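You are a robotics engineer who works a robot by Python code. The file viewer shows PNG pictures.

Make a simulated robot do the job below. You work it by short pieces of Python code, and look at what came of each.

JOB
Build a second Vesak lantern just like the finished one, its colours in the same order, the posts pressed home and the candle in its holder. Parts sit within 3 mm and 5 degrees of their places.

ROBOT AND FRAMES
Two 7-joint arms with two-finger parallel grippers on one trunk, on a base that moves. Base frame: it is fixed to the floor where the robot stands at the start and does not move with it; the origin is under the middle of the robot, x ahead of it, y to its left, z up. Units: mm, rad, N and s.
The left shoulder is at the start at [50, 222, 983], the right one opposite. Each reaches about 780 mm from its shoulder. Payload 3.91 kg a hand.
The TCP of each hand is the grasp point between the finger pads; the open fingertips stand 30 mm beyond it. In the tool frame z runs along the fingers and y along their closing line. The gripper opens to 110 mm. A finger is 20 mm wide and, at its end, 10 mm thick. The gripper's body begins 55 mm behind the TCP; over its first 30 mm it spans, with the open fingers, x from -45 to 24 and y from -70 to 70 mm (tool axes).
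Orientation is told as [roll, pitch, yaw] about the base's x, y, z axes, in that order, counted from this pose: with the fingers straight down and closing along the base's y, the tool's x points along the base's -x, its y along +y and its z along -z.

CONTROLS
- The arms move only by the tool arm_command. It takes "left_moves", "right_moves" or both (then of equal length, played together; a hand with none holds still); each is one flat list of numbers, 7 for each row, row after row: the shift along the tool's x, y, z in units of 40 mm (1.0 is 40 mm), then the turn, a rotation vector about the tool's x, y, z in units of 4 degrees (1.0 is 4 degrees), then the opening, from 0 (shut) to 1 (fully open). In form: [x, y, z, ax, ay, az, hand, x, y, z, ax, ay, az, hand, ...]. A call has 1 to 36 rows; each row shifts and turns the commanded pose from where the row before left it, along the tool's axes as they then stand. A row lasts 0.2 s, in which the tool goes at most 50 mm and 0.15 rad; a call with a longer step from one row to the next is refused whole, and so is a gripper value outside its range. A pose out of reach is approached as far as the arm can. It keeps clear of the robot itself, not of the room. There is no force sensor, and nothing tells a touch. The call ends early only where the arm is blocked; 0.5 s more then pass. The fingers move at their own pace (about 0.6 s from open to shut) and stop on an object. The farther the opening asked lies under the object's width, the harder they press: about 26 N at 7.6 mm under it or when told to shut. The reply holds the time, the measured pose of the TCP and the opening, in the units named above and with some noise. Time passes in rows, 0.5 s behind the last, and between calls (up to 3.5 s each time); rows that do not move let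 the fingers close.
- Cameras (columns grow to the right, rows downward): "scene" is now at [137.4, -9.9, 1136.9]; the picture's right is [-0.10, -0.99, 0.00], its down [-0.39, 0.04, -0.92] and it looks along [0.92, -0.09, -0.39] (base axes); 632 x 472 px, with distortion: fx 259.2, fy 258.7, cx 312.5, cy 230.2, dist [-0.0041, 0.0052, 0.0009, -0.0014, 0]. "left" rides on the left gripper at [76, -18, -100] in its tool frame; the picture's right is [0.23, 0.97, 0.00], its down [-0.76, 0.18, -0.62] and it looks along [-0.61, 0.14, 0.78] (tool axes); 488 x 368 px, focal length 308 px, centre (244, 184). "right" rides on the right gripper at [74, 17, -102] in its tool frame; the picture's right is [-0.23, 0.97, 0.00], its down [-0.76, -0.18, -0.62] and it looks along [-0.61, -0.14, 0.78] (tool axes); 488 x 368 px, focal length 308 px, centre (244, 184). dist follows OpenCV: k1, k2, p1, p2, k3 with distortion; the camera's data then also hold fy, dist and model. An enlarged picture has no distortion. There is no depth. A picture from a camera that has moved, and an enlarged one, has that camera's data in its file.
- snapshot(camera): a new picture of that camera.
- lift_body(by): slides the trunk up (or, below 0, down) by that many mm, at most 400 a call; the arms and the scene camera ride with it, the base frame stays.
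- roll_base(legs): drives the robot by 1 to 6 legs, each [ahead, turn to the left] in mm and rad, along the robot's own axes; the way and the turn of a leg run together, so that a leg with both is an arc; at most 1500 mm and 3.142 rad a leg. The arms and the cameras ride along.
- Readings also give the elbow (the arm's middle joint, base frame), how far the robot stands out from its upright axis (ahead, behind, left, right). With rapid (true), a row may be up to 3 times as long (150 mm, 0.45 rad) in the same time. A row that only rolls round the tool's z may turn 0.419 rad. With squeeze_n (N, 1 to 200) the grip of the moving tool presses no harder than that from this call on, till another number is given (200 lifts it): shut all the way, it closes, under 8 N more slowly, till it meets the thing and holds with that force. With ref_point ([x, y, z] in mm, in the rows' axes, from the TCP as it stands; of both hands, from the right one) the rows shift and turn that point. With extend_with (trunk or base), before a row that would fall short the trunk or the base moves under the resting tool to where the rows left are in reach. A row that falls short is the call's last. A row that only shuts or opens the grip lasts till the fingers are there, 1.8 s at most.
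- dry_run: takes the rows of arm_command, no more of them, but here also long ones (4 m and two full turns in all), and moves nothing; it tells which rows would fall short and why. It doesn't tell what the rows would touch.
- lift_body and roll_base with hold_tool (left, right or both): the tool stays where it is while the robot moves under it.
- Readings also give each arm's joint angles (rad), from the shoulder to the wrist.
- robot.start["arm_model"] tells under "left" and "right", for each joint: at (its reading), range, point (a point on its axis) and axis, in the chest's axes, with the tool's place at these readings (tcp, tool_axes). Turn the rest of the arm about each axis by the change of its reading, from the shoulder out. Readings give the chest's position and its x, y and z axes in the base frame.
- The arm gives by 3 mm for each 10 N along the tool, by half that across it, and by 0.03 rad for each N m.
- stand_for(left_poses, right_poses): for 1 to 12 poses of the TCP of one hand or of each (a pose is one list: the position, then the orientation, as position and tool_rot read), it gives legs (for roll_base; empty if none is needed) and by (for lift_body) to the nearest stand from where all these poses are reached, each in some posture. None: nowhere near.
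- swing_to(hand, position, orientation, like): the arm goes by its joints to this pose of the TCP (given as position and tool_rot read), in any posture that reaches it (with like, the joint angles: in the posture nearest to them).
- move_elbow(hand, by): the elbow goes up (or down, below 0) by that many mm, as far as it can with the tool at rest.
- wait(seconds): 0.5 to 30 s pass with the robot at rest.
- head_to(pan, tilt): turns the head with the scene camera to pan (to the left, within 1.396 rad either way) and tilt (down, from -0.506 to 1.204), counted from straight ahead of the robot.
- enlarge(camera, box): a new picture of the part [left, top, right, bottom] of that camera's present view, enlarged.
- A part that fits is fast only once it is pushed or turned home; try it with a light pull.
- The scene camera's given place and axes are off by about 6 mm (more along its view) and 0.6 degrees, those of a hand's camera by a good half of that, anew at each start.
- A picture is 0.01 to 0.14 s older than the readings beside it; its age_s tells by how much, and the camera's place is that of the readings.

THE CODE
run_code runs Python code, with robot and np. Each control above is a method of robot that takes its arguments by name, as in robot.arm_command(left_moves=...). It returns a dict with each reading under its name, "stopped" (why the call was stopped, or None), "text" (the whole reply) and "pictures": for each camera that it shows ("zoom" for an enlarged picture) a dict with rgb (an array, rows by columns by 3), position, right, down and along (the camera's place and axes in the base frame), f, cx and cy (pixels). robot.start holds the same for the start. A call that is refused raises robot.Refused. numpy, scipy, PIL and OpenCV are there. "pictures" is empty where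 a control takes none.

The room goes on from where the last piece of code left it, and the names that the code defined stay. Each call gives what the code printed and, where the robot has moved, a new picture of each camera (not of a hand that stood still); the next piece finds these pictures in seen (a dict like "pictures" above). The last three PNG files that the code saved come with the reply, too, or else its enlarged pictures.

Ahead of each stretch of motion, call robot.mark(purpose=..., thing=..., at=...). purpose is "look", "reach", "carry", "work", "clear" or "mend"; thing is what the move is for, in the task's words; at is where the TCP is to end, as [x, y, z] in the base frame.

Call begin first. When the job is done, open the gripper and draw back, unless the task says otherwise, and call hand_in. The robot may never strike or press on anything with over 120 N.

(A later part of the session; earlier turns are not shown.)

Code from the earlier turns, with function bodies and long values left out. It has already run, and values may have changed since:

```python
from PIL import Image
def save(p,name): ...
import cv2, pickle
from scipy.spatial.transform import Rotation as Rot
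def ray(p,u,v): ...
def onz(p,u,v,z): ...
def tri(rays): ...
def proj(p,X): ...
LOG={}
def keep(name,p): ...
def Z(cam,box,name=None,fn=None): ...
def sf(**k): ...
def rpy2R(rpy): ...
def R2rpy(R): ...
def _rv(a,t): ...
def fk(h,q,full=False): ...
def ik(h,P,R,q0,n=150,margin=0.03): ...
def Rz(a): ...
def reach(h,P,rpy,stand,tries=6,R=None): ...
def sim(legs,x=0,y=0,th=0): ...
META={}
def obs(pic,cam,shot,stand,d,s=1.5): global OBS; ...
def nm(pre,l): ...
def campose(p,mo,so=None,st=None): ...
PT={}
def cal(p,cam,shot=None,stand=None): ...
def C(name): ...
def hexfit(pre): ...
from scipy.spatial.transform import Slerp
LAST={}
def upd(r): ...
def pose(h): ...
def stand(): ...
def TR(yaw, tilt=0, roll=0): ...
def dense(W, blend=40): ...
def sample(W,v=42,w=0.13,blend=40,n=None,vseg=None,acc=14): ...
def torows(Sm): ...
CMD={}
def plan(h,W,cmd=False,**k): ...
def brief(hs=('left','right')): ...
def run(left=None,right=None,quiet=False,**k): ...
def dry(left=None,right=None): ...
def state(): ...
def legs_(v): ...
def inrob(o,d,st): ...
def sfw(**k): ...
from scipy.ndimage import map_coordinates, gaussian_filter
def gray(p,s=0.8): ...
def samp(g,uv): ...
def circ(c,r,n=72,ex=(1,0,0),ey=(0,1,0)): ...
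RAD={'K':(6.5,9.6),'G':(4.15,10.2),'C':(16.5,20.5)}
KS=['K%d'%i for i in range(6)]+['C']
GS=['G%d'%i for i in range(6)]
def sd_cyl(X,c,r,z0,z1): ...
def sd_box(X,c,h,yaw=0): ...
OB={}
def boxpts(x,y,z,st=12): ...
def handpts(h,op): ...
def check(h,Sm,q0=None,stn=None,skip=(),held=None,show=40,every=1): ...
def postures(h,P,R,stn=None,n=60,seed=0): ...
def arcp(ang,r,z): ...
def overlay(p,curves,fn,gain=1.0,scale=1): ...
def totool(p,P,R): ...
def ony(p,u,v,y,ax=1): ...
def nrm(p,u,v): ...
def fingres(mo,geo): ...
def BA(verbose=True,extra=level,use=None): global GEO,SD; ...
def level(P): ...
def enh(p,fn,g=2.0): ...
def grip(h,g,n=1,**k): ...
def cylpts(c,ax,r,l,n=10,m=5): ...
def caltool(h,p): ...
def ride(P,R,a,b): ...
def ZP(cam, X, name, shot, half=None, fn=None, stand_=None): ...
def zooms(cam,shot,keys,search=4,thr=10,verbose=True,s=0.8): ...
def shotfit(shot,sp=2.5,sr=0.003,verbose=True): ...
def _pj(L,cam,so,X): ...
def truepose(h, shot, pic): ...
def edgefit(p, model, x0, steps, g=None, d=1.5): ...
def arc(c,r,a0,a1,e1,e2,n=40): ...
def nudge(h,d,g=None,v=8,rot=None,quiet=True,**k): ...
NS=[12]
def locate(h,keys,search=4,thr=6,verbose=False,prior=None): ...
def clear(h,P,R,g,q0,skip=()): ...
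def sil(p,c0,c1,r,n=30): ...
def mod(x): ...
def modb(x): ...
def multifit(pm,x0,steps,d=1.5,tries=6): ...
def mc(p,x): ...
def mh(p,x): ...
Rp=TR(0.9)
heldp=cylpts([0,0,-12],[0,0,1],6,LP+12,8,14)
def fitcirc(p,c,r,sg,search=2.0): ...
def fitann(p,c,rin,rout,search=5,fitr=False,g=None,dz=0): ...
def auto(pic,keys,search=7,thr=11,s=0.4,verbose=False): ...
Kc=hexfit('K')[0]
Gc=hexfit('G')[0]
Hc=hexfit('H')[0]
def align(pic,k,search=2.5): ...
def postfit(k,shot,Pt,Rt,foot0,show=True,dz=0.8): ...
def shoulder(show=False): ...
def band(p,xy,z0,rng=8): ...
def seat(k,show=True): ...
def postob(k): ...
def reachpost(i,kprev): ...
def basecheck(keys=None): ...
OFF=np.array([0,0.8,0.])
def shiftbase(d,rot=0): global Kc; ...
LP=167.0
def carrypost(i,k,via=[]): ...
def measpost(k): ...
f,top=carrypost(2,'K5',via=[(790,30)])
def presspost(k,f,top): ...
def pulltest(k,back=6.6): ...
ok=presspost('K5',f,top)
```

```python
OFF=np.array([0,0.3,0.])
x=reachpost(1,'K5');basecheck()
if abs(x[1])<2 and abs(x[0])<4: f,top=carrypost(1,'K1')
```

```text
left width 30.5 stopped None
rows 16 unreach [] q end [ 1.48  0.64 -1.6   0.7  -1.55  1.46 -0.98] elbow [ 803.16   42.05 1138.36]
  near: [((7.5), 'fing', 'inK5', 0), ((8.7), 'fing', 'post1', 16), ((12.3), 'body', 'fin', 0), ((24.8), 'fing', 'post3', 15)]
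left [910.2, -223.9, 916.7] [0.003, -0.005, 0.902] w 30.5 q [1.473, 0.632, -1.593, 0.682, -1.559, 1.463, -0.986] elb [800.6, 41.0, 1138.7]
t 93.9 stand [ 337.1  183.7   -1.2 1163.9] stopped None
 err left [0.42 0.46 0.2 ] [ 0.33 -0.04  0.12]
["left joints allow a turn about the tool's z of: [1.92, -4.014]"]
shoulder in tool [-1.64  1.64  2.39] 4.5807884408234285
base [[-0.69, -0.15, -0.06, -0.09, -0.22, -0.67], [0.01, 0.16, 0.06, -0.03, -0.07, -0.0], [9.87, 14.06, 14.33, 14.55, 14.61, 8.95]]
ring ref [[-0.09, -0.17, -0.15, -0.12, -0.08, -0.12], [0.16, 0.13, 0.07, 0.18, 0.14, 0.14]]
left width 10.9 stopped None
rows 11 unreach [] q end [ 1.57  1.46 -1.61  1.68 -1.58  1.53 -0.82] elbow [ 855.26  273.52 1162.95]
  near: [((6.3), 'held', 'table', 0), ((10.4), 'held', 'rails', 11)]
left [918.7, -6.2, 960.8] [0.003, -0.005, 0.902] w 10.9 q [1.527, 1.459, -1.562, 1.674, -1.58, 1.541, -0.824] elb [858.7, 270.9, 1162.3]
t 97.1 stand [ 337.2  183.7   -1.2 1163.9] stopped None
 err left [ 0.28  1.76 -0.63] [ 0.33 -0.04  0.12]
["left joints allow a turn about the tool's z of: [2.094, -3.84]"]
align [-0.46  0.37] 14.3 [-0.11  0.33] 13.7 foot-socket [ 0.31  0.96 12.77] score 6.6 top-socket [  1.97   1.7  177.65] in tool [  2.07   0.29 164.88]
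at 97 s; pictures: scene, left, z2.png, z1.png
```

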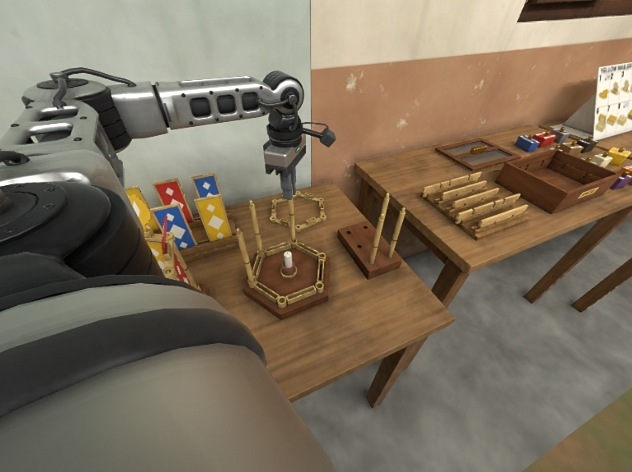

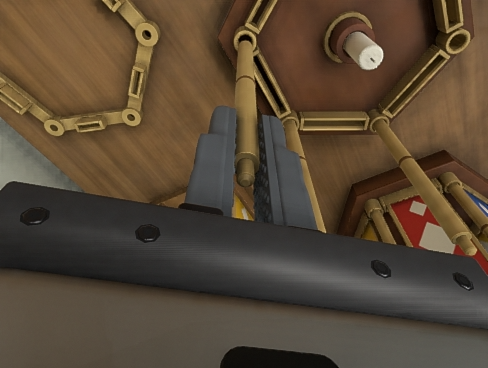

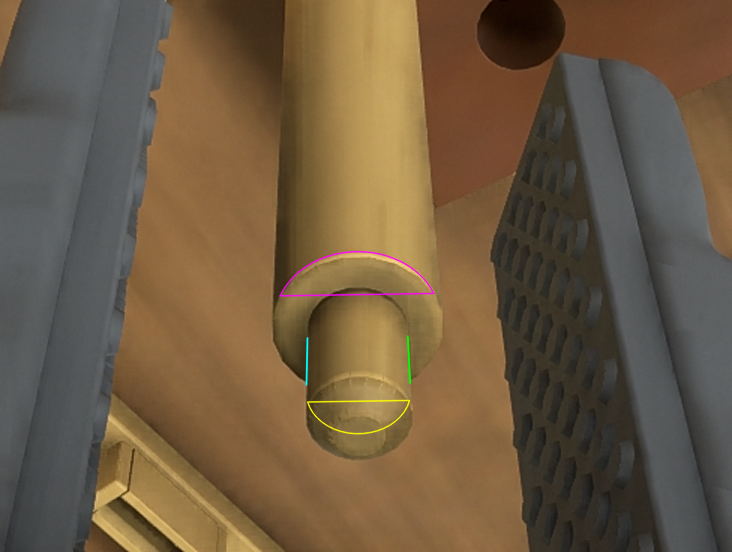

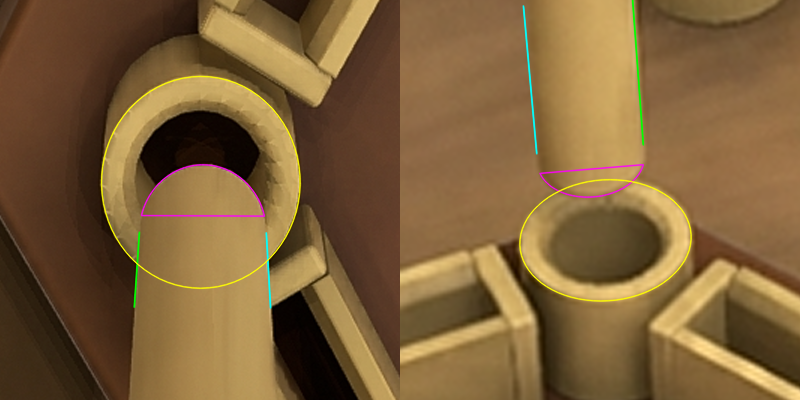

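```python
def presspost(k,f,top):
    P0c=CMD['left'][0];d=PT[k]-(0.8*f+0.2*top);h_=0.7*(f[2]-PT[k][2])+0.3*(top[2]-166-PT[k][2])
    robot.mark(purpose='work',thing='the post, pressed home',at=[float(x) for x in P0c-[0,0,h_+17]])
    run(left=plan('left',[(P0c+[d[0],d[1],-h_+4],Rp,0,3),(P0c+[d[0],d[1],-h_-17-7],Rp,0)],cmd=True,v=8))
    a0=seat(k,False)
    if a0<15.3: print('NOT HOME');return False
    over=LAST['left_position'][2]-CMD['left'][0][2]
    return pulltest(k,float(np.clip(over-0.8,4,9)))
ok=presspost('K1',f,top);print(ok)
```

```text
left [918.9, -7.0, 933.1] [0.0, -0.001, 0.904] w 10.9 q [1.463, 1.447, -1.588, 1.66, -1.595, 1.45, -0.822] elb [859.2, 271.9, 1157.0]
t 98.4 stand [ 335.1  184.7   -1.2 1163.9] stopped None
 err left [1.12 2.06 8.1 ] [ 0.04 -0.04  0.23]
["left joints allow a turn about the tool's z of: [2.094, -3.665]"]
K1 depth in socket 16.33 contrast 60 side [-0.22  0.2 ] align [-0.34 -0.  ] 9.3
hand rose 3.3 w 11.8
K1 depth in socket 16.44 contrast 60 side [-0.32 -0.55] align [-0.34 -1.13] 9.9
True
at 101 s; pictures: scene, left, z2.png
```

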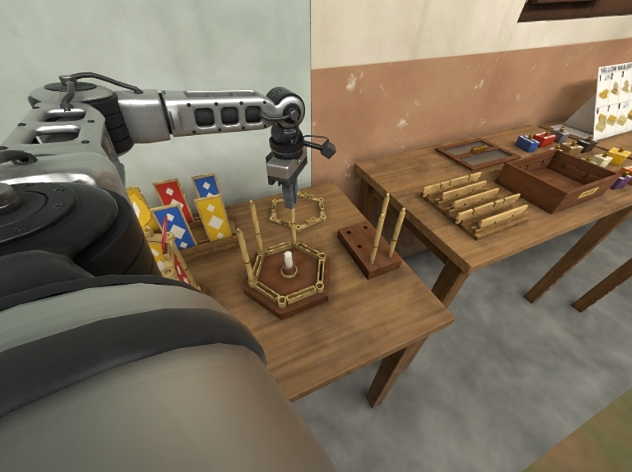

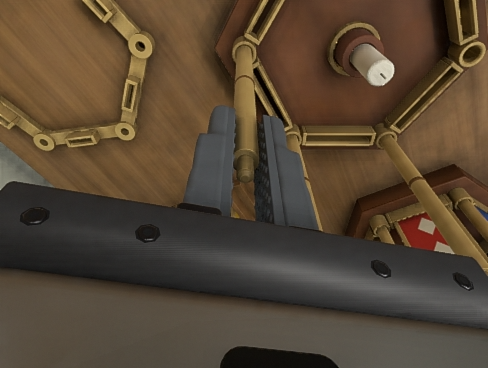

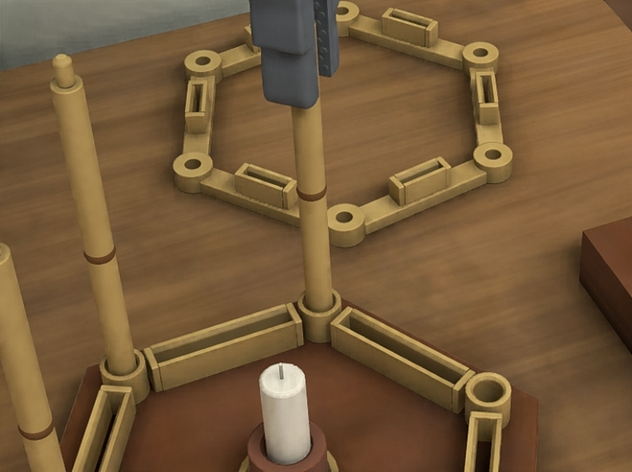

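```python
def baseupdate(apply=True):
    NS[0]+=1;n='s%d'%NS[0];ZP('scene',circ(Kc,105),n+'_b',n);p=C(n+'_b');A=[];B=[]
    ref=np.zeros(2)
    if 'ring' in OB:
        ZP('scene',circ(Gc,105),n+'_g',n);pg=C(n+'_g');F=[fitann(pg,PT[k],*RAD['G'],search=2,dz=.25) for k in GS]
        ref=np.median([(c-PT[k])[:2] for (c,s_,_),k in zip(F,GS) if s_>11],0)
    for k in KS[:6]:
        if 'in'+k in OB:
            q,b,sb=align(n+'_b',k);v=(PT[k]-p['position'])[:2];b=b+0.5*v/np.linalg.norm(v)
            if sb<7.5: continue
        else:
            c,sb,_=fitann(p,PT[k],*RAD['K'],search=3,dz=-1);b=(c-PT[k])[:2]
            if sb<11: continue
        A.append((PT[k]-Kc)[:2]);B.append(b-ref)
    A=np.array(A);B=np.array(B);M=np.vstack([[[1,0,-a[1]],[0,1,a[0]]] for a in A]);x=np.linalg.lstsq(M,B.ravel(),rcond=None)[0]
    print('base shift',x[:2],'deg %.2f'%np.degrees(x[2]),'n',len(A),'res %.2f'%np.std(M@x-B.ravel()),'ref',ref)
    if apply: shiftbase(x[:2],x[2])
OFF=np.array([0,0,0.])
x=reachpost(3,'K1');baseupdate()
if abs(x[1])<2.5 and abs(x[0])<4: f,top=carrypost(3,'K2')
```

```text
left width 30.6 stopped None
rows 13 unreach [] q end [ 1.44  0.69 -1.54  1.   -1.63  1.48 -0.73] elbow [ 812.53   57.12 1133.54]
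  near: [((8.5), 'fing', 'post3', 13), ((8.9), 'fing', 'inK1', 0), ((24.2), 'fing', 'post5', 12)]
left [849.6, -227.5, 916.2] [-0.001, 0.0, 0.901] w 31.7 q [1.466, 0.7, -1.578, 1.011, -1.599, 1.464, -0.726] elb [813.9, 58.4, 1138.1]
t 104.5 stand [ 337.4  183.7   -1.2 1162.9] stopped None
 err left [ 0.09  0.42 -0.3 ] [-0.04 -0.04  0.06]
["left joints allow a turn about the tool's z of: [2.269, -3.665]"]
shoulder in tool [ 0.46  0.63 -2.1 ] 4.341291084848897
base shift [ 0.14 -0.82] deg -0.30 n 6 res 0.07 ref [-0.1  0.2]
left width 11.1 stopped None
rows 10 unreach [] q end [ 1.54  1.3  -1.57  1.8  -1.59  1.54 -0.54] elbow [ 860.67  226.22 1159.69]
  near: [((6.3), 'held', 'table', 0), ((10.4), 'held', 'rails', 10)]
left [842.8, -60.0, 961.4] [0.001, 0.0, 0.899] w 11.0 q [1.566, 1.302, -1.595, 1.803, -1.578, 1.543, -0.539] elb [860.5, 226.2, 1159.3]
t 107.5 stand [ 337.5  184.8   -1.2 1160.6] stopped None
 err left [ 0.28  1.79 -0.03] [ 0.04  0.04 -0.06]
["left joints allow a turn about the tool's z of: [2.443, -3.491]"]
align [-0.18 -0.53] 13.0 [0.13 0.24] 14.1 foot-socket [ 0.47 -0.02 11.83] score 6.4 top-socket [  0.79   0.2  177.79] in tool [  0.36   0.04 165.95]
at 108 s; pictures: scene, left, z2.png, z1.png
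```

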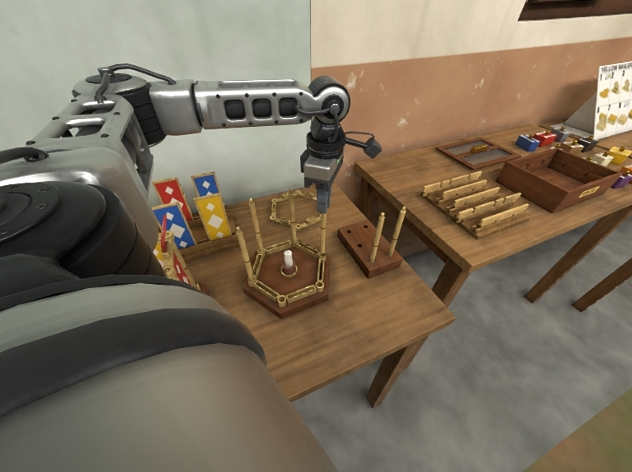

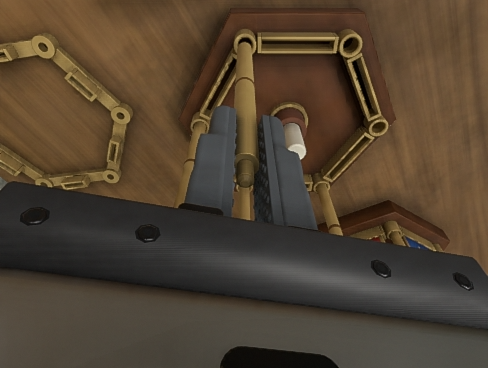

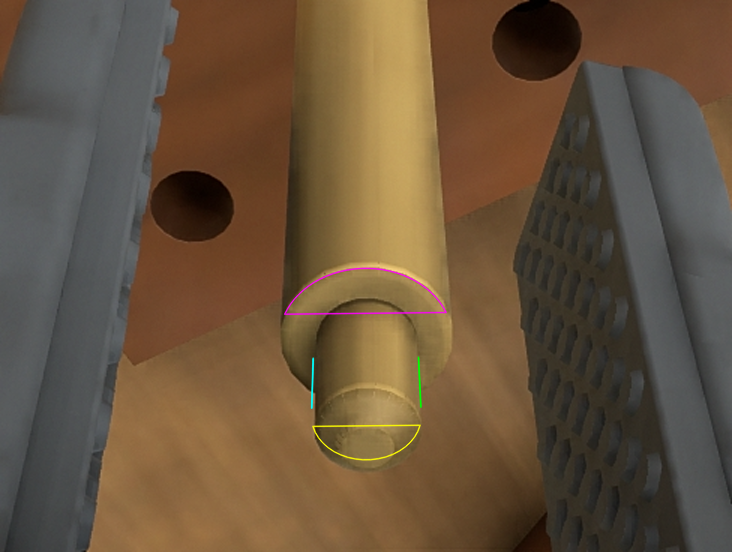

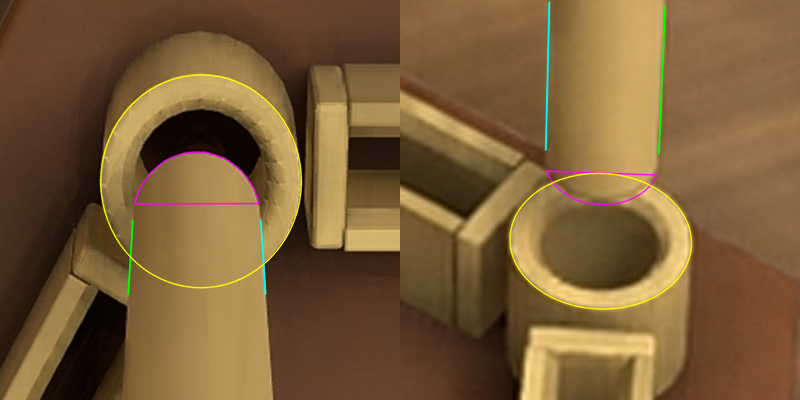

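```python
ok=presspost('K2',f,top);print(ok)
if ok:
    x=reachpost(4,'K2');baseupdate()
    if abs(x[1])<2.5 and abs(x[0])<4: f,top=carrypost(4,'K4')
```

```text
left [843.4, -60.9, 933.7] [-0.002, -0.002, 0.902] w 11.1 q [1.531, 1.29, -1.656, 1.789, -1.609, 1.454, -0.538] elb [862.9, 222.0, 1156.7]
t 108.8 stand [ 337.4  184.9   -1.2 1162.6] stopped None
 err left [1.42 0.92 8.09] [ 0.02 -0.16  0.11]
["left joints allow a turn about the tool's z of: [2.443, -3.491]"]
K2 depth in socket 16.44 contrast 60 side [-0.18  0.05] align [-0.31  0.33] 10.2
hand rose 3.6 w 11.8
K2 depth in socket 16.33 contrast 59 side [-0.44 -0.41] align [-0.17 -0.45] 10.4
True
left width 31.0 stopped None
rows 10 unreach [] q end [ 1.49  0.88 -1.64  1.5  -1.61  1.44 -0.42] elbow [ 837.92  106.22 1145.06]
  near: [((8.5), 'fing', 'inK2', 0), ((8.6), 'fing', 'post4', 10), ((24.4), 'fing', 'post5', 10)]
left [786.8, -175.2, 915.1] [0.001, 0.005, 0.9] w 31.6 q [1.478, 0.883, -1.623, 1.494, -1.616, 1.442, -0.424] elb [835.3, 102.9, 1145.6]
t 114.0 stand [ 337.7  183.8   -1.2 1164.1] stopped None
 err left [ 0.16  0.05 -1.4 ] [-0.19  0.22 -0.  ]
["left joints allow a turn about the tool's z of: [2.443, -3.316]"]
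shoulder in tool [ 2.73  1.73 -5.51] 4.199477007023701
base shift [ 0.1  -0.79] deg 0.11 n 6 res 0.04 ref [-0.05  0.18]
left width 11.0 stopped None
rows 12 unreach [] q end [ 1.56  1.71 -1.62  2.43 -1.61  1.53 -0.32] elbow [ 832.33  345.63 1163.38]
  near: [((6.3), 'held', 'table', 0), ((10.4), 'held', 'rails', 12)]
left [752.0, 69.9, 962.1] [0.002, 0.002, 0.898] w 11.0 q [1.501, 1.717, -1.548, 2.431, -1.595, 1.531, -0.328] elb [834.0, 346.5, 1163.4]
t 117.5 stand [ 337.5  184.2   -1.2 1162.2] stopped None
 err left [-0.11  1.32  0.65] [-0.02  0.16 -0.11]
["left joints allow a turn about the tool's z of: [2.618, -3.316]"]
align [-0.52  0.49] 13.0 [-0.16  0.17] 14.1 foot-socket [ 0.35  0.21 13.62] score 7.2 top-socket [  1.34  -0.22 179.24] in tool [ -0.38   0.35 165.62]
at 117 s; pictures: scene, left, z2.png, z1.png
```

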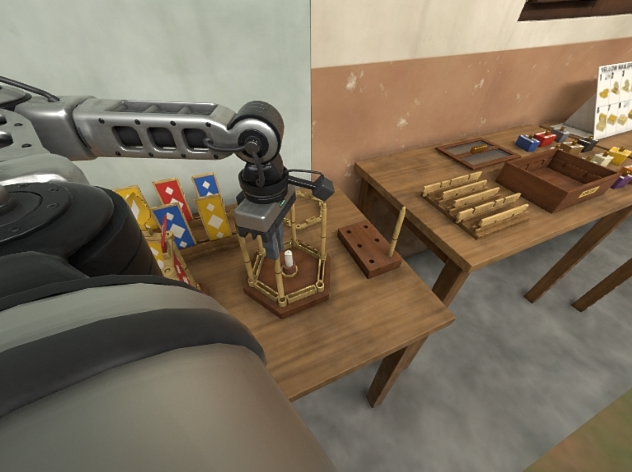

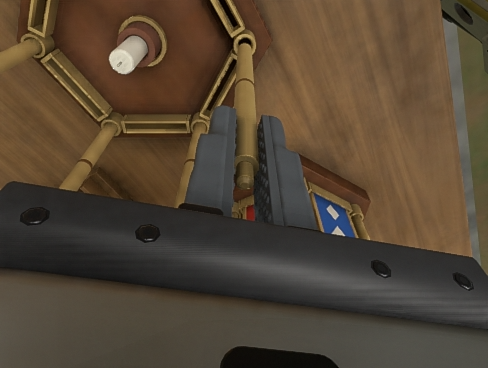

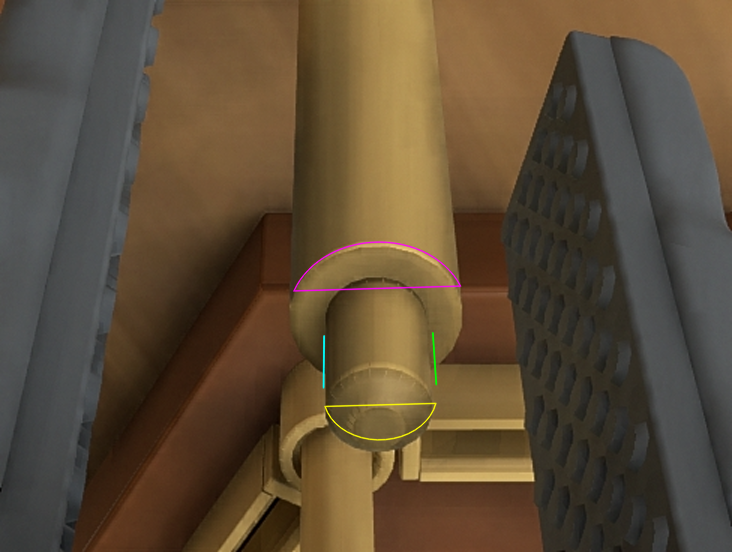

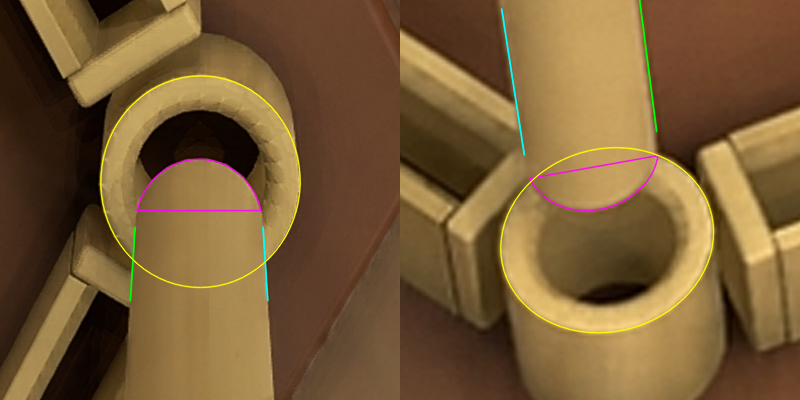

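```python
ok=presspost('K4',f,top);print(ok)
if ok:
    x=reachpost(5,'K4');baseupdate()
    if abs(x[1])<2.5 and abs(x[0])<4: f,top=carrypost(5,'K3')
```

```text
left [751.2, 68.5, 933.2] [-0.001, 0.004, 0.897] w 11.0 q [1.424, 1.707, -1.613, 2.419, -1.696, 1.428, -0.321] elb [833.9, 343.1, 1163.9]
t 118.8 stand [ 336.8  184.2   -1.2 1162.1] stopped None
 err left [-0.37  0.04  9.26] [-0.21  0.1  -0.17]
["left joints allow a turn about the tool's z of: [2.618, -3.316]"]
K4 depth in socket 16.13 contrast 58 side [-0.19 -0.09] align [-0.81  0.14] 9.1
hand rose 3.6 w 11.8
K4 depth in socket 16.01 contrast 57 side [-0.19 -0.07] align [-0.8 -0.8] 9.2
True
left width 30.7 stopped None
rows 14 unreach [] q end [ 1.43  0.69 -1.51  1.2  -1.66  1.5  -0.53] elbow [ 811.53   55.66 1127.91]
  near: [((8.5), 'fing', 'post5', 14), ((8.6), 'fing', 'inK4', 2)]
left [791.0, -232.7, 916.8] [-0.001, -0.005, 0.896] w 32.1 q [1.484, 0.684, -1.602, 1.192, -1.604, 1.468, -0.531] elb [812.1, 52.3, 1137.3]
t 124.8 stand [ 337.4  183.1   -1.2 1160.7] stopped None
 err left [ 1.1  -1.27  0.3 ] [ 0.19 -0.22 -0.23]
["left joints allow a turn about the tool's z of: [2.443, -3.491]"]
shoulder in tool [ 1.2   1.78 -2.93] 4.210690789900231
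base shift [-0.  -0.7] deg 0.29 n 6 res 0.08 ref [-0.06  0.17]
left width 10.8 stopped None
rows 11 unreach [] q end [ 1.56  1.37 -1.59  2.16 -1.59  1.55 -0.25] elbow [ 859.3   246.66 1159.21]
  near: [((6.3), 'held', 'table', 0), ((10.4), 'held', 'rails', 11)]
left [760.2, -24.1, 961.2] [-0.001, -0.005, 0.896] w 10.8 q [1.518, 1.363, -1.557, 2.155, -1.6, 1.552, -0.251] elb [862.7, 243.7, 1160.9]
t 127.9 stand [ 337.6  182.7   -1.2 1164.3] stopped None
 err left [ 0.34  0.13 -0.24] [ 0.19 -0.22 -0.23]
["left joints allow a turn about the tool's z of: [2.618, -3.142]"]
align [-0.15  0.68] 13.5 [0.03 0.28] 14.5 foot-socket [ 0.53 -0.   13.73] score 6.9 top-socket [  1.2   -0.19 179.5 ] in tool [  0.9    0.32 165.76]
at 128 s; pictures: scene, left, z2.png, z1.png
```

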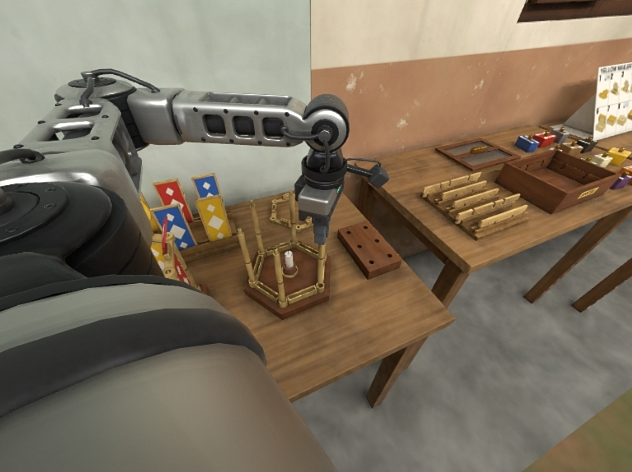

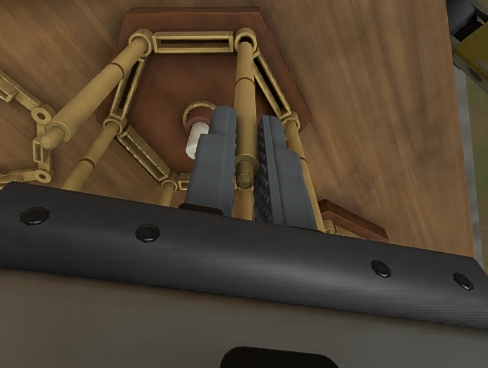

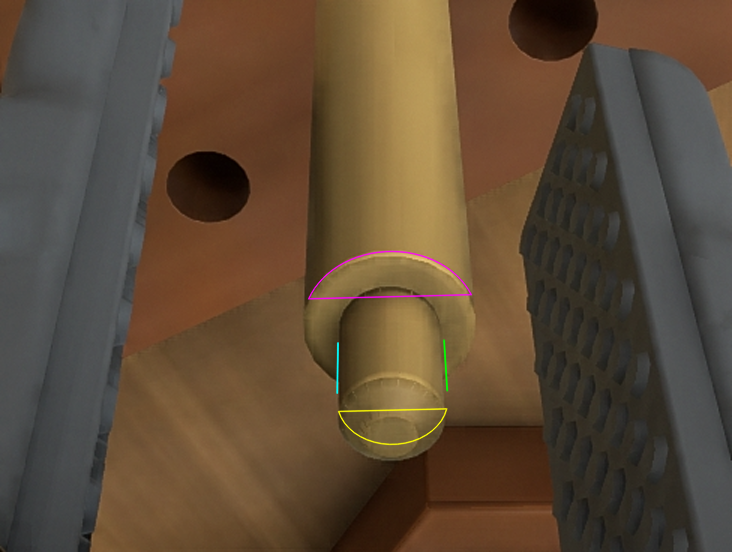

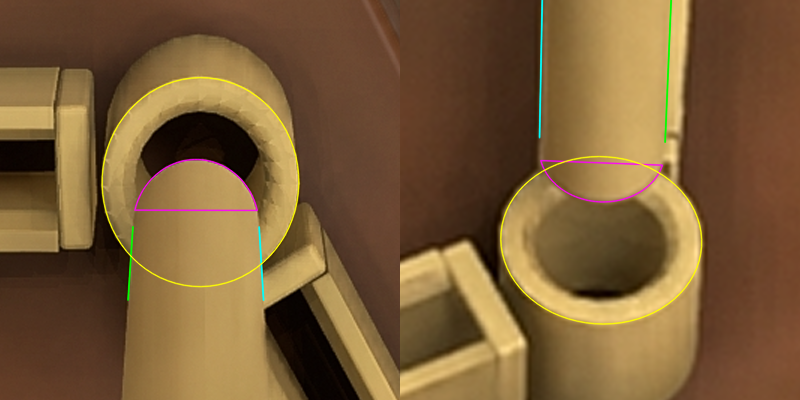

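```python
ok=presspost('K3',f,top);print(ok)
ZP('scene',np.array([[1000,140,760],[1000,400,920],[1120,140,920],[1120,410,920],[1000,400,760]]),'s60_pan','s60',fn='z1.png')
save(LOG['l10_pan'],'z3.png')
for n in ['s3_pan','l3_pan','r3_pan','l10_pan','s1_pan','s60_pan','l4','l5','s5']: print(n,LOG[n]['position'],LOG[n]['f'])
```

```text
left [760.1, -23.9, 933.5] [-0.007, 0.004, 0.896] w 10.8 q [1.447, 1.363, -1.59, 2.15, -1.672, 1.464, -0.251] elb [860.2, 243.1, 1157.8]
t 129.2 stand [ 336.9  184.5   -1.2 1165.3] stopped None
 err left [0.91 0.29 9.72] [-0.43 -0.17 -0.23]
["left joints allow a turn about the tool's z of: [2.618, -3.142]"]
K3 depth in socket 16.41 contrast 56 side [-0.47  0.16] align [-0.42  0.21] 10.6
hand rose 4.5 w 11.6
K3 depth in socket 16.31 contrast 56 side [ 1.67 -0.19] align [-0.35  0.2 ] 10.5
True
s3_pan [ 518.6  156.6 1275.6] 1162.0
l3_pan [ 693.   286.  1303.6] 939.3
r3_pan [ 704.9   27.2 1293.2] 1001.9
l10_pan [ 837.2  355.1 1151.1] 626.2
s1_pan [ 129.6   18.2 1293. ] 1558.2
s60_pan [ 433.7  116.1 1285.4] 1142.4
l4 [ 714.8  219.8 1302.9] 308.0
l5 [ 644.7   46.3 1302.6] 308.0
s5 [ 455.3  140.4 1283.9] 259.2
at 132 s; pictures: scene, left, z2.png, z1.png, z3.png
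```

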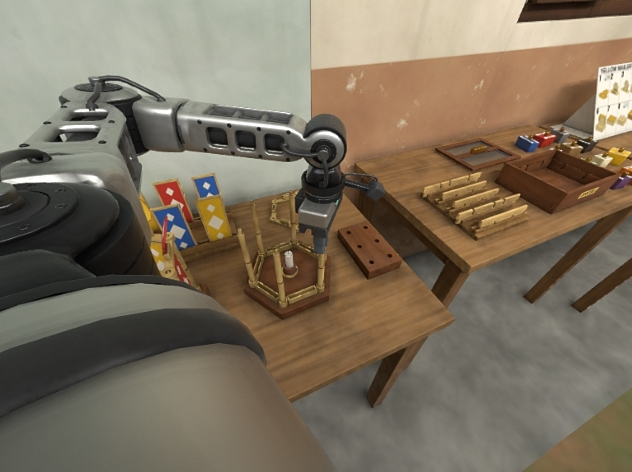

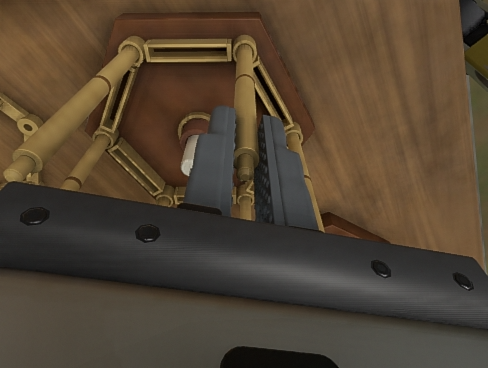

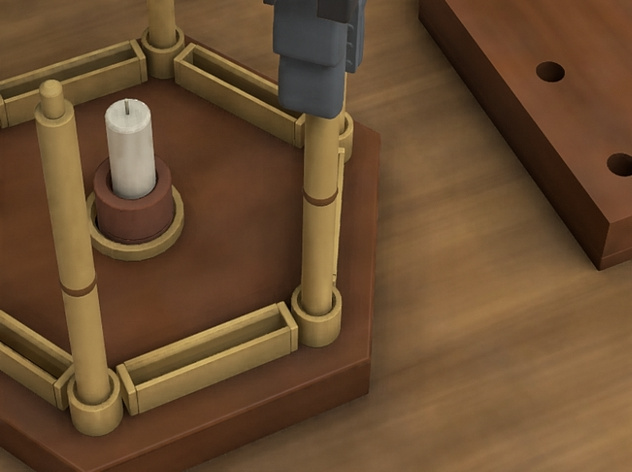

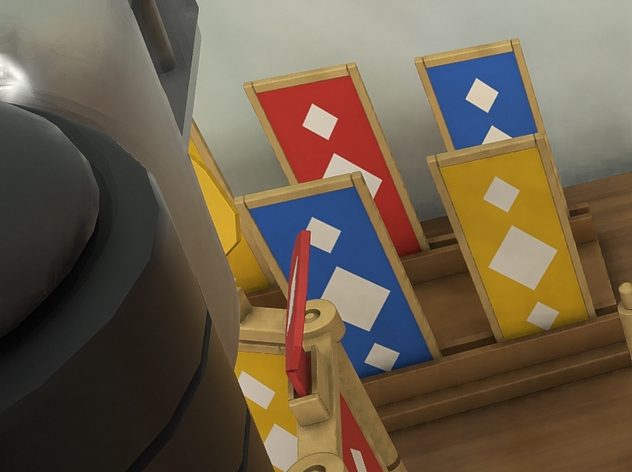

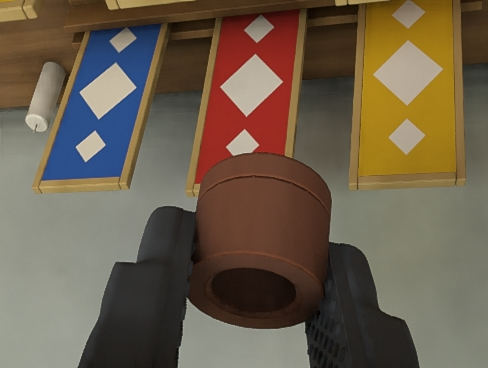

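```python
postob('K3');baseupdate()
mid=(PT['K2']+PT['K3'])/2
ZP('left',np.array([PT['K2'],PT['K3']]),'l61_slot','l61');p=C('l61_slot')
Image.fromarray(cv2.resize(p['rgb'],None,fx=2,fy=2,interpolation=cv2.INTER_CUBIC)).save('z1.png')
def diamonds(p,minA=60):
    im=p['rgb'].astype(float);mx=im.max(2);mn=im.min(2)
    m=((mx-mn)<0.22*mx+4)&(mx>95);m=cv2.morphologyEx(m.astype(np.uint8),cv2.MORPH_OPEN,np.ones((3,3)))
    cs,_=cv2.findContours(m,cv2.RETR_EXTERNAL,cv2.CHAIN_APPROX_NONE);out=[]
    for c in cs:
        A=cv2.contourArea(c)
        if A<minA or A>20000: continue
        ap=cv2.approxPolyDP(c,0.045*cv2.arcLength(c,True),True)[:,0]
        if len(ap)!=4 or abs(cv2.contourArea(ap)-A)>0.2*A: continue
        pts=c[:,0].astype(float);L=[]
        for i in range(4):
            a,b=ap[i].astype(float),ap[(i+1)%4].astype(float);d=(b-a);l=np.linalg.norm(d);d/=l;n=np.array([-d[1],d[0]])
            if n@(a-pts.mean(0))<0: n=-n
            E=[]
            for t in np.linspace(.2,.8,12):
                o=a+d*l*t;ss=np.linspace(-3,4,29);pr=map_coordinates(mn,[(o[1]+ss*n[1]),(o[0]+ss*n[0])],order=1);h=(pr[0]+pr[-1])/2;j=np.argmax(pr<h)
                if j>0: E.append(o+n*(ss[j-1]+(pr[j-1]-h)/(pr[j-1]-pr[j])*.25))
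            if len(E)<4: break
            E=np.array(E);c0=E.mean(0);dd=np.linalg.svd(E-c0)[2][0];L.append(np.cross([*c0,1],[*(c0+dd),1]))
        if len(L)<4: continue
        V=np.array([np.cross(L[i-1],L[i]) for i in range(4)]);ctr=np.cross(np.cross(V[0],V[2]),np.cross(V[1],V[3]))
        out.append((ctr[:2]/ctr[2],V[:,:2]/V[:,2:]))
    return out
PICS=['s3_pan','l3_pan','r3_pan','l10_pan','s1_pan','s60_pan']
DI={n:diamonds(LOG[n]) for n in PICS}
guess=dict(F0=(1002,177),F1=(1000,272),F2=(1000,366),B0=(1115,181),B1=(1119,277),B2=(1118,373))
for k,(x_,y_) in guess.items():
    for z in (883,835,787):
        rs_=[];ns=[]
        for n in PICS:
            p=C(n);uv=proj(p,[x_,y_,z])[0];tol=9*p['f']/np.linalg.norm(p['position']-[x_,y_,z])
            c=[d for d in DI[n] if np.linalg.norm(d[0]-uv)<tol]
            if c: rs_.append(ray(p,*c[0][0]));ns.append(n)
        if len(rs_)>=2: X,e=tri(rs_);print(k,z,X,np.round(e,2),ns)
```

```text
base shift [ 0.   -0.08] deg 0.02 n 5 res 0.12 ref [-0.17  0.25]
F0 883 [1002.31  177.08  884.77] [0.11 0.08 0.16 0.22] ['s3_pan', 'r3_pan', 's1_pan', 's60_pan']
F0 835 [1003.57  177.09  835.52] [0.11 0.15 0.15 0.21] ['s3_pan', 'r3_pan', 's1_pan', 's60_pan']
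F0 787 [1005.37  177.13  786.14] [0.09 0.08 0.17] ['s3_pan', 's1_pan', 's60_pan']
F1 883 [998.92 272.21 883.58] [0.69 0.79 0.75 2.08] ['s3_pan', 'l3_pan', 's1_pan', 's60_pan']
F1 835 [1023.47  279.45  822.51] [0.37 0.37] ['s1_pan', 's60_pan']
F1 787 [995.74 270.75 789.63] [0.99 0.49 1.13] ['s3_pan', 's1_pan', 's60_pan']
F2 883 [1002.44  367.36  884.55] [0.19 0.19] ['s3_pan', 'l3_pan']
B0 883 [1111.42  181.38  885.21] [0.18 0.53 0.3  0.84 0.23 0.27] ['s3_pan', 'l3_pan', 'r3_pan', 'l10_pan', 's1_pan', 's60_pan']
B0 835 [1112.44  181.27  835.87] [0.59 0.59] ['r3_pan', 'l10_pan']
B0 787 [1109.1   184.08  794.9 ] [3.64 0.99 2.99] ['s3_pan', 'l3_pan', 'l10_pan']
B1 883 [1108.79  273.89  889.35] [1.42 4.14 1.86 1.42] ['s3_pan', 'l3_pan', 's1_pan', 's60_pan']
B1 835 [1113.27  276.3   836.16] [0.62 0.28 0.86] ['l3_pan', 'r3_pan', 'l10_pan']
B2 883 [1108.43  370.76  886.8 ] [0.26 0.26] ['s3_pan', 'l10_pan']
B2 835 [1104.95  370.49  841.16] [0.72 0.72] ['l3_pan', 'l10_pan']
at 132 s; pictures: z1.png
```

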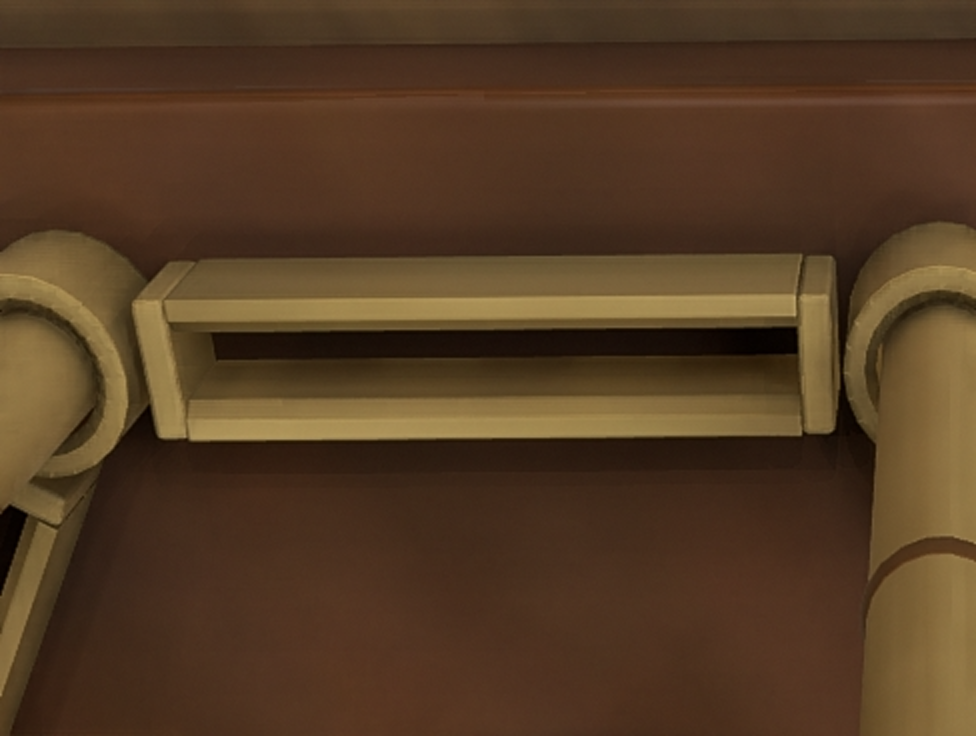

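```python
p=C('l61_slot');p,b_,_=align('l61_slot','K3')
def slotframe(i):
    a,b=PT['K%d'%i],PT['K%d'%((i+1)%6)];c=(a+b)/2;t=(b-a)/np.linalg.norm(b-a);n=(c-Kc)*[1,1,0];n/=np.linalg.norm(n);return c,t,n
c,t,n=slotframe(2)
def loc(u,v,z): X=onz(p,(u+.5)/2-.5,(v+.5)/2-.5,z)-c;return np.array([X@t,X@n])
for z in (781.4,783.4):
    print(z,[loc(u,v,z) for u,v in [(134,301),(164,299),(187,438),(158,436),(797,293),(830,293),(803,433),(836,431),(480,297),(480,320),(480,327),(480,399),(480,417),(480,437)]])
print('floor',[loc(u,v,766.2) for u,v in [(215,360),(480,357),(480,256),(196,261),(800,254)]])
# F0 edges
def panelpts(x,W,H,T):
    c=np.array([x[0],x[1],0]);R_=Rz(x[2])@_rv([0,1,0],x[3]);return lambda a,b,h:c+[0,0,835.5]+R_@np.array([a*T/2,b*W/2,h])
def line(a,b,n=20,t0=0,t1=1): t=np.linspace(t0,t1,n)[:,None];return a+(b-a)*t
def mF(p,x):
    f=panelpts([x[0],x[1],x[2]/100,x[3]/100],x[4],0,x[6]);ht=x[5];sg=1 if p['position'][1]>x[1]+31 else -1;s2=1 if p['position'][1]>x[1]-31 else -1
    return [line(f(1,-1,ht),f(1,1,ht),25,.05,.95),line(f(-1,-1,ht),f(-1,1,ht),25,.05,.95),line(f(sg,1,ht),f(sg,1,-40),25,.03),line(f(-s2,-1,ht),f(-s2,-1,-40),25,.03)]
pm=[(C(n),mF) for n in ['s3_pan','r3_pan','s60_pan']]
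x,sc_=multifit(pm,[1005,177.1,5.7,-3.1,62,81.5,5.5],[1,.5,1,.5,1,1,.7],tries=10);print(x,sc_)
overlay(pm[1][0],mF(pm[1][0],x),'z1.png',scale=2);overlay(pm[2][0],mF(pm[2][0],x),'z2.png',scale=1.5)
```

```text
781.4 [array([-34.88,   5.72]), array([-31.84,   5.88]), array([-32.2,  -7.6]), array([-35.15,  -7.38]), array([31.34,  6.02]), array([34.63,  6.  ]), array([31.39, -7.53]), array([34.8 , -7.35]), array([-0.29,  5.86]), array([-0.56,  3.69]), array([-0.64,  3.03]), array([-1.49, -3.93]), array([-1.71, -5.71]), array([-1.95, -7.7 ])]
783.4 [array([-34.26,   6.22]), array([-31.25,   6.39]), array([-31.6 ,  -6.99]), array([-34.53,  -6.77]), array([31.45,  6.52]), array([34.71,  6.5 ]), array([31.5 , -6.92]), array([34.88, -6.74]), array([0.06, 6.37]), array([-0.2 ,  4.22]), array([-0.28,  3.56]), array([-1.13, -3.35]), array([-1.34, -5.11]), array([-1.59, -7.09])]
floor [array([-32.13,  -4.14]), array([-3.7 , -4.03]), array([-2.47,  6.02]), array([-32.24,   5.74]), array([30.98,  5.99])]
[1005.85  177.29    3.9    -3.36   61.51   81.74    6.02] 7.813127183368974
at 132 s; pictures: z1.png, z2.png
```

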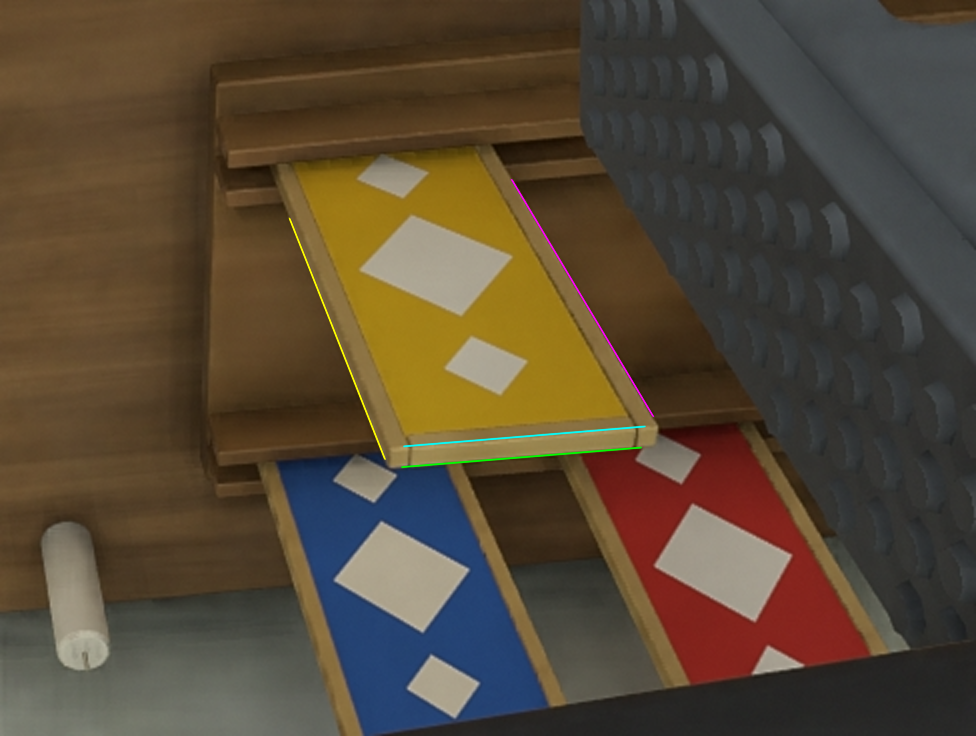

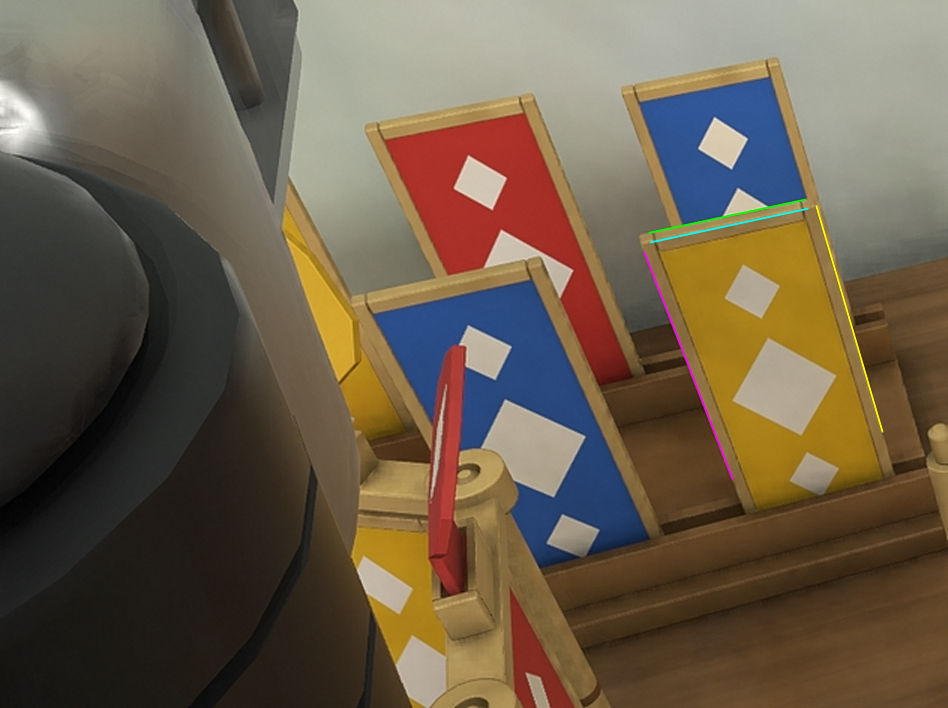

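```python
RY=0.038
PAN={'F0':(1008.2,177.3),'F1':(1004.6,272.2),'F2':(1001.0,367.3),'B0':(1117.6,181.4),'B1':(1114.0,276.3),'B2':(1110.4,371.2)}
for n,(x_,y_) in PAN.items(): OB['pan'+n]=lambda X,x=x_,y=y_:sd_box(X,[x,y,835],[7.5,31,82.5],RY)
OB['panrack']=lambda X:sd_box(X,[1060,276,759],[75,148,19],RY)
OB['fin']=lambda X:np.minimum(np.minimum(sd_cyl(X,Hc,103,740,957),sd_cyl(X,Hc,110,957,1020)),sd_cyl(X,Hc,116,740,767))
OB['postrack']=lambda X:sd_box(X,[848,-200,755],[85,52,16],0.05)
for k in KS[:6]: postob(k)
Rr=TR(np.pi/2+RY);ZG=925.
def reachpanel(n,first=False):
    Pn,Rn=CMD['left'];Pp=np.array([*PAN[n],ZG])
    W=[(Pn*[1,1,0]+[0,0,1005],Rn,0.26,22)]
    if PAN[n][1]>200 or Pn[0]<900: W.append((np.array([985,min(130,PAN[n][1]-40),1005.]),Rr,0.26,70))
    W+=[(Pp*[1,1,0]+[0,0,1000],Rr,0.28,25),(Pp,Rr,0.26)]
    s=plan('left',W,cmd=True,v=44,w=0.14,vseg=[28]+[None]*(len(W)-2)+[26])
    check('left',s,show=25);d=dry(left=s)
    if not d['text'].startswith('every'): return False
    robot.mark(purpose='reach',thing='the next paper panel',at=[float(x) for x in Pp])
    run(left=s);return True
robot.mark(purpose='clear',thing='the seated post',at=[float(x) for x in CMD['left'][0]*[1,1,0]+[0,0,1000]])
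grip('left',0.26,squeeze_n=200)
reachpanel('F0')
Z('left',[150,0,340,143],'l62_a','z1.png');Z('left',[170,110,330,230],'l62_b','z2.png');META['l62_a']=META['l62_b']=('left','l62',4)
ZP('scene',np.vstack([circ(Kc,110),circ(Kc+[0,0,170],100)]),'s62_all','s62',fn='z3.png')
```

```text
left width 28.6 stopped None
rows 15 unreach [] q end [ 1.52  1.86 -1.7   1.54 -1.55  1.39 -0.65] elbow [ 811.53  382.65 1164.99]
  near: [((6.8), 'fing', 'panF0', 15), ((7.2), 'fing', 'inK3', 2)]
every row is in reach
left [1007.7, 176.4, 926.7] [-0.001, 0.0, 1.608] w 29.0 q [1.503, 1.855, -1.665, 1.531, -1.545, 1.412, -0.661] elb [812.2, 381.6, 1160.5]
t 135.9 stand [ 337.7  183.8   -1.2 1159.8] stopped None
 err left [-0.5 -0.9  1.7] [ 0.   -0.06 -0.05]
["left joints allow a turn about the tool's z of: [2.269, -3.665]"]
at 136 s; pictures: scene, left, z1.png, z2.png, z3.png
```

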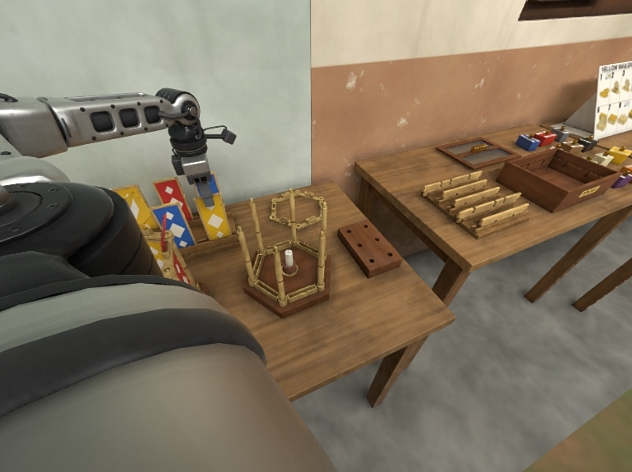

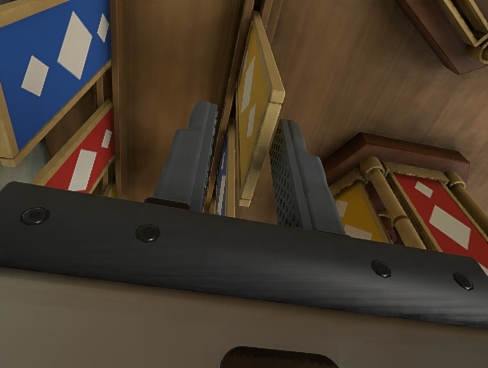

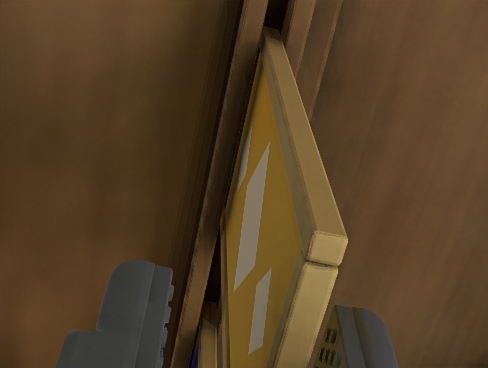

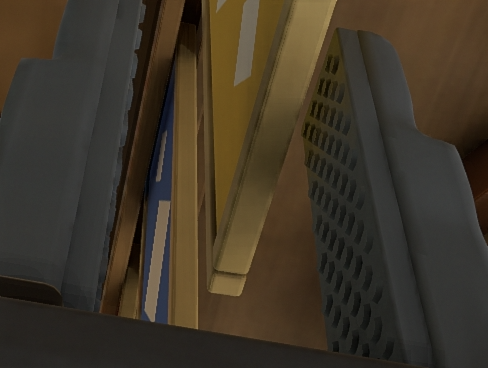

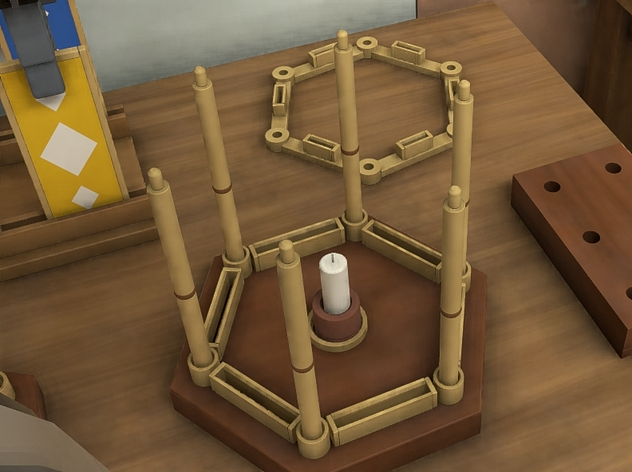

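```python
PW,PH,PTK=61.5,163.5,6.0;ZS=784.2
heldq=boxpts((-31,31),(-3,3),(8,172),10)
def pol(a,r,z): return np.array([Kc[0]+r*np.cos(a),Kc[1]+r*np.sin(a),z])
def slotang(i):
    c,t,n=slotframe(i);return np.arctan2(n[1],n[0])
ZH=ZS+7+172
def carrypanel(n,i,mode,go=True):
    Pn=CMD['left'][0];a=slotang(i);c,t,nn=slotframe(i);zt=978 if mode!='in' else 1028
    W=[(Pn*[1,1,0]+[0,0,978],Rr,0,14)]
    if n=='B2': W.append((np.array([1050,330,985.]),Rr,0,40))
    if mode=='orbit':
        yaw=a+np.pi/2
        if Pn[1]>200: W.append((np.array([1030 if n[0]=='B' else 1000,150,zt]),Rr,0,60))
        k=max(1,int(np.ceil((0.3-a)/0.55)))
        for b in np.linspace(0.3,a,k+1)[(1 if a>-0.3 else 0):]: W.append((pol(b,140,zt),TR(b+np.pi/2),0,45))
    elif mode=='side':
        yaw=a+np.pi/2
        W.append((np.array([985,200,zt]),TR(Rr_y+0.5*(yaw-Rr_y)),0,50));W.append((pol(a-0.1,135,zt),TR(yaw),0,30))
    else:
        a5=slotang(5);yaw=(a+np.pi/2)%np.pi
        W.append((np.array([975,205,1010.]),TR(1.35),0,50));W.append((pol(a5,140,zt),TR(a5),0,40));W.append((pol(a5,25,zt),TR(a5),0,20));W.append((pol(a,35,zt),TR(yaw),0,20))
    Rs=TR(yaw);Ph=np.array([c[0],c[1],ZH])
    W+=[(Ph*[1,1,0]+[0,0,zt-3],Rs,0,10),(Ph,Rs,0)]
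    s=plan('left',W,cmd=True,v=40,w=0.13,vseg=[20]+[None]*(len(W)-3)+[20,14])
    ob=OB.pop('pan'+n,None)
    fine=[x for a_,b_ in zip(s[:-1],s[1:]) for x in (a_,((a_[0]+b_[0])/2,Slerp([0,1],Rot.from_matrix([a_[1],b_[1]]))(.5).as_matrix(),0))]+[s[-1]]
    check('left',fine,held=heldq,show=22,skip=['table','panrack']);d=dry(left=s)
    if not go:
        OB['pan'+n]=ob;return
    if not d['text'].startswith('every'): raise Exception('out of reach')
    robot.mark(purpose='carry',thing='the paper panel',at=[float(Ph[0]),float(Ph[1]),938.])
    run(left=s)
Rr_y=np.pi/2+RY
grip('left',0.0)
carrypanel('F0',1,'orbit')
Z('left',[195,0,305,83],'l63_a','z1.png');META['l63_a']=('left','l63',4)
c,t,nn=slotframe(1);ZP('scene',np.array([PT['K1'],PT['K2'],c+[0,0,40]]),'s63_a','s63',fn='z2.png')
```

```text
left width 5.1 stopped None
rows 40 unreach [] q end [ 1.51  1.38 -1.53  1.75 -1.58  1.56 -0.97] elbow [ 859.29  250.99 1156.39]
  near: [((8.7), 'held', 'inK1', 38), ((8.7), 'held', 'inK2', 38), ((9.7), 'held', 'rails', 40)]
every row is in reach
left [882.0, -36.5, 964.4] [-0.001, 0.0, 0.612] w 5.0 q [1.581, 1.382, -1.607, 1.744, -1.574, 1.543, -0.967] elb [856.9, 251.1, 1161.1]
t 140.9 stand [ 336.8  183.4   -1.2 1161.9] stopped None
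 err left [0.99 0.38 1.2 ] [-0.05 -0.03  0.09]
["left joints allow a turn about the tool's z of: [1.92, -3.84]"]
at 141 s; pictures: scene, left, z1.png, z2.png
```

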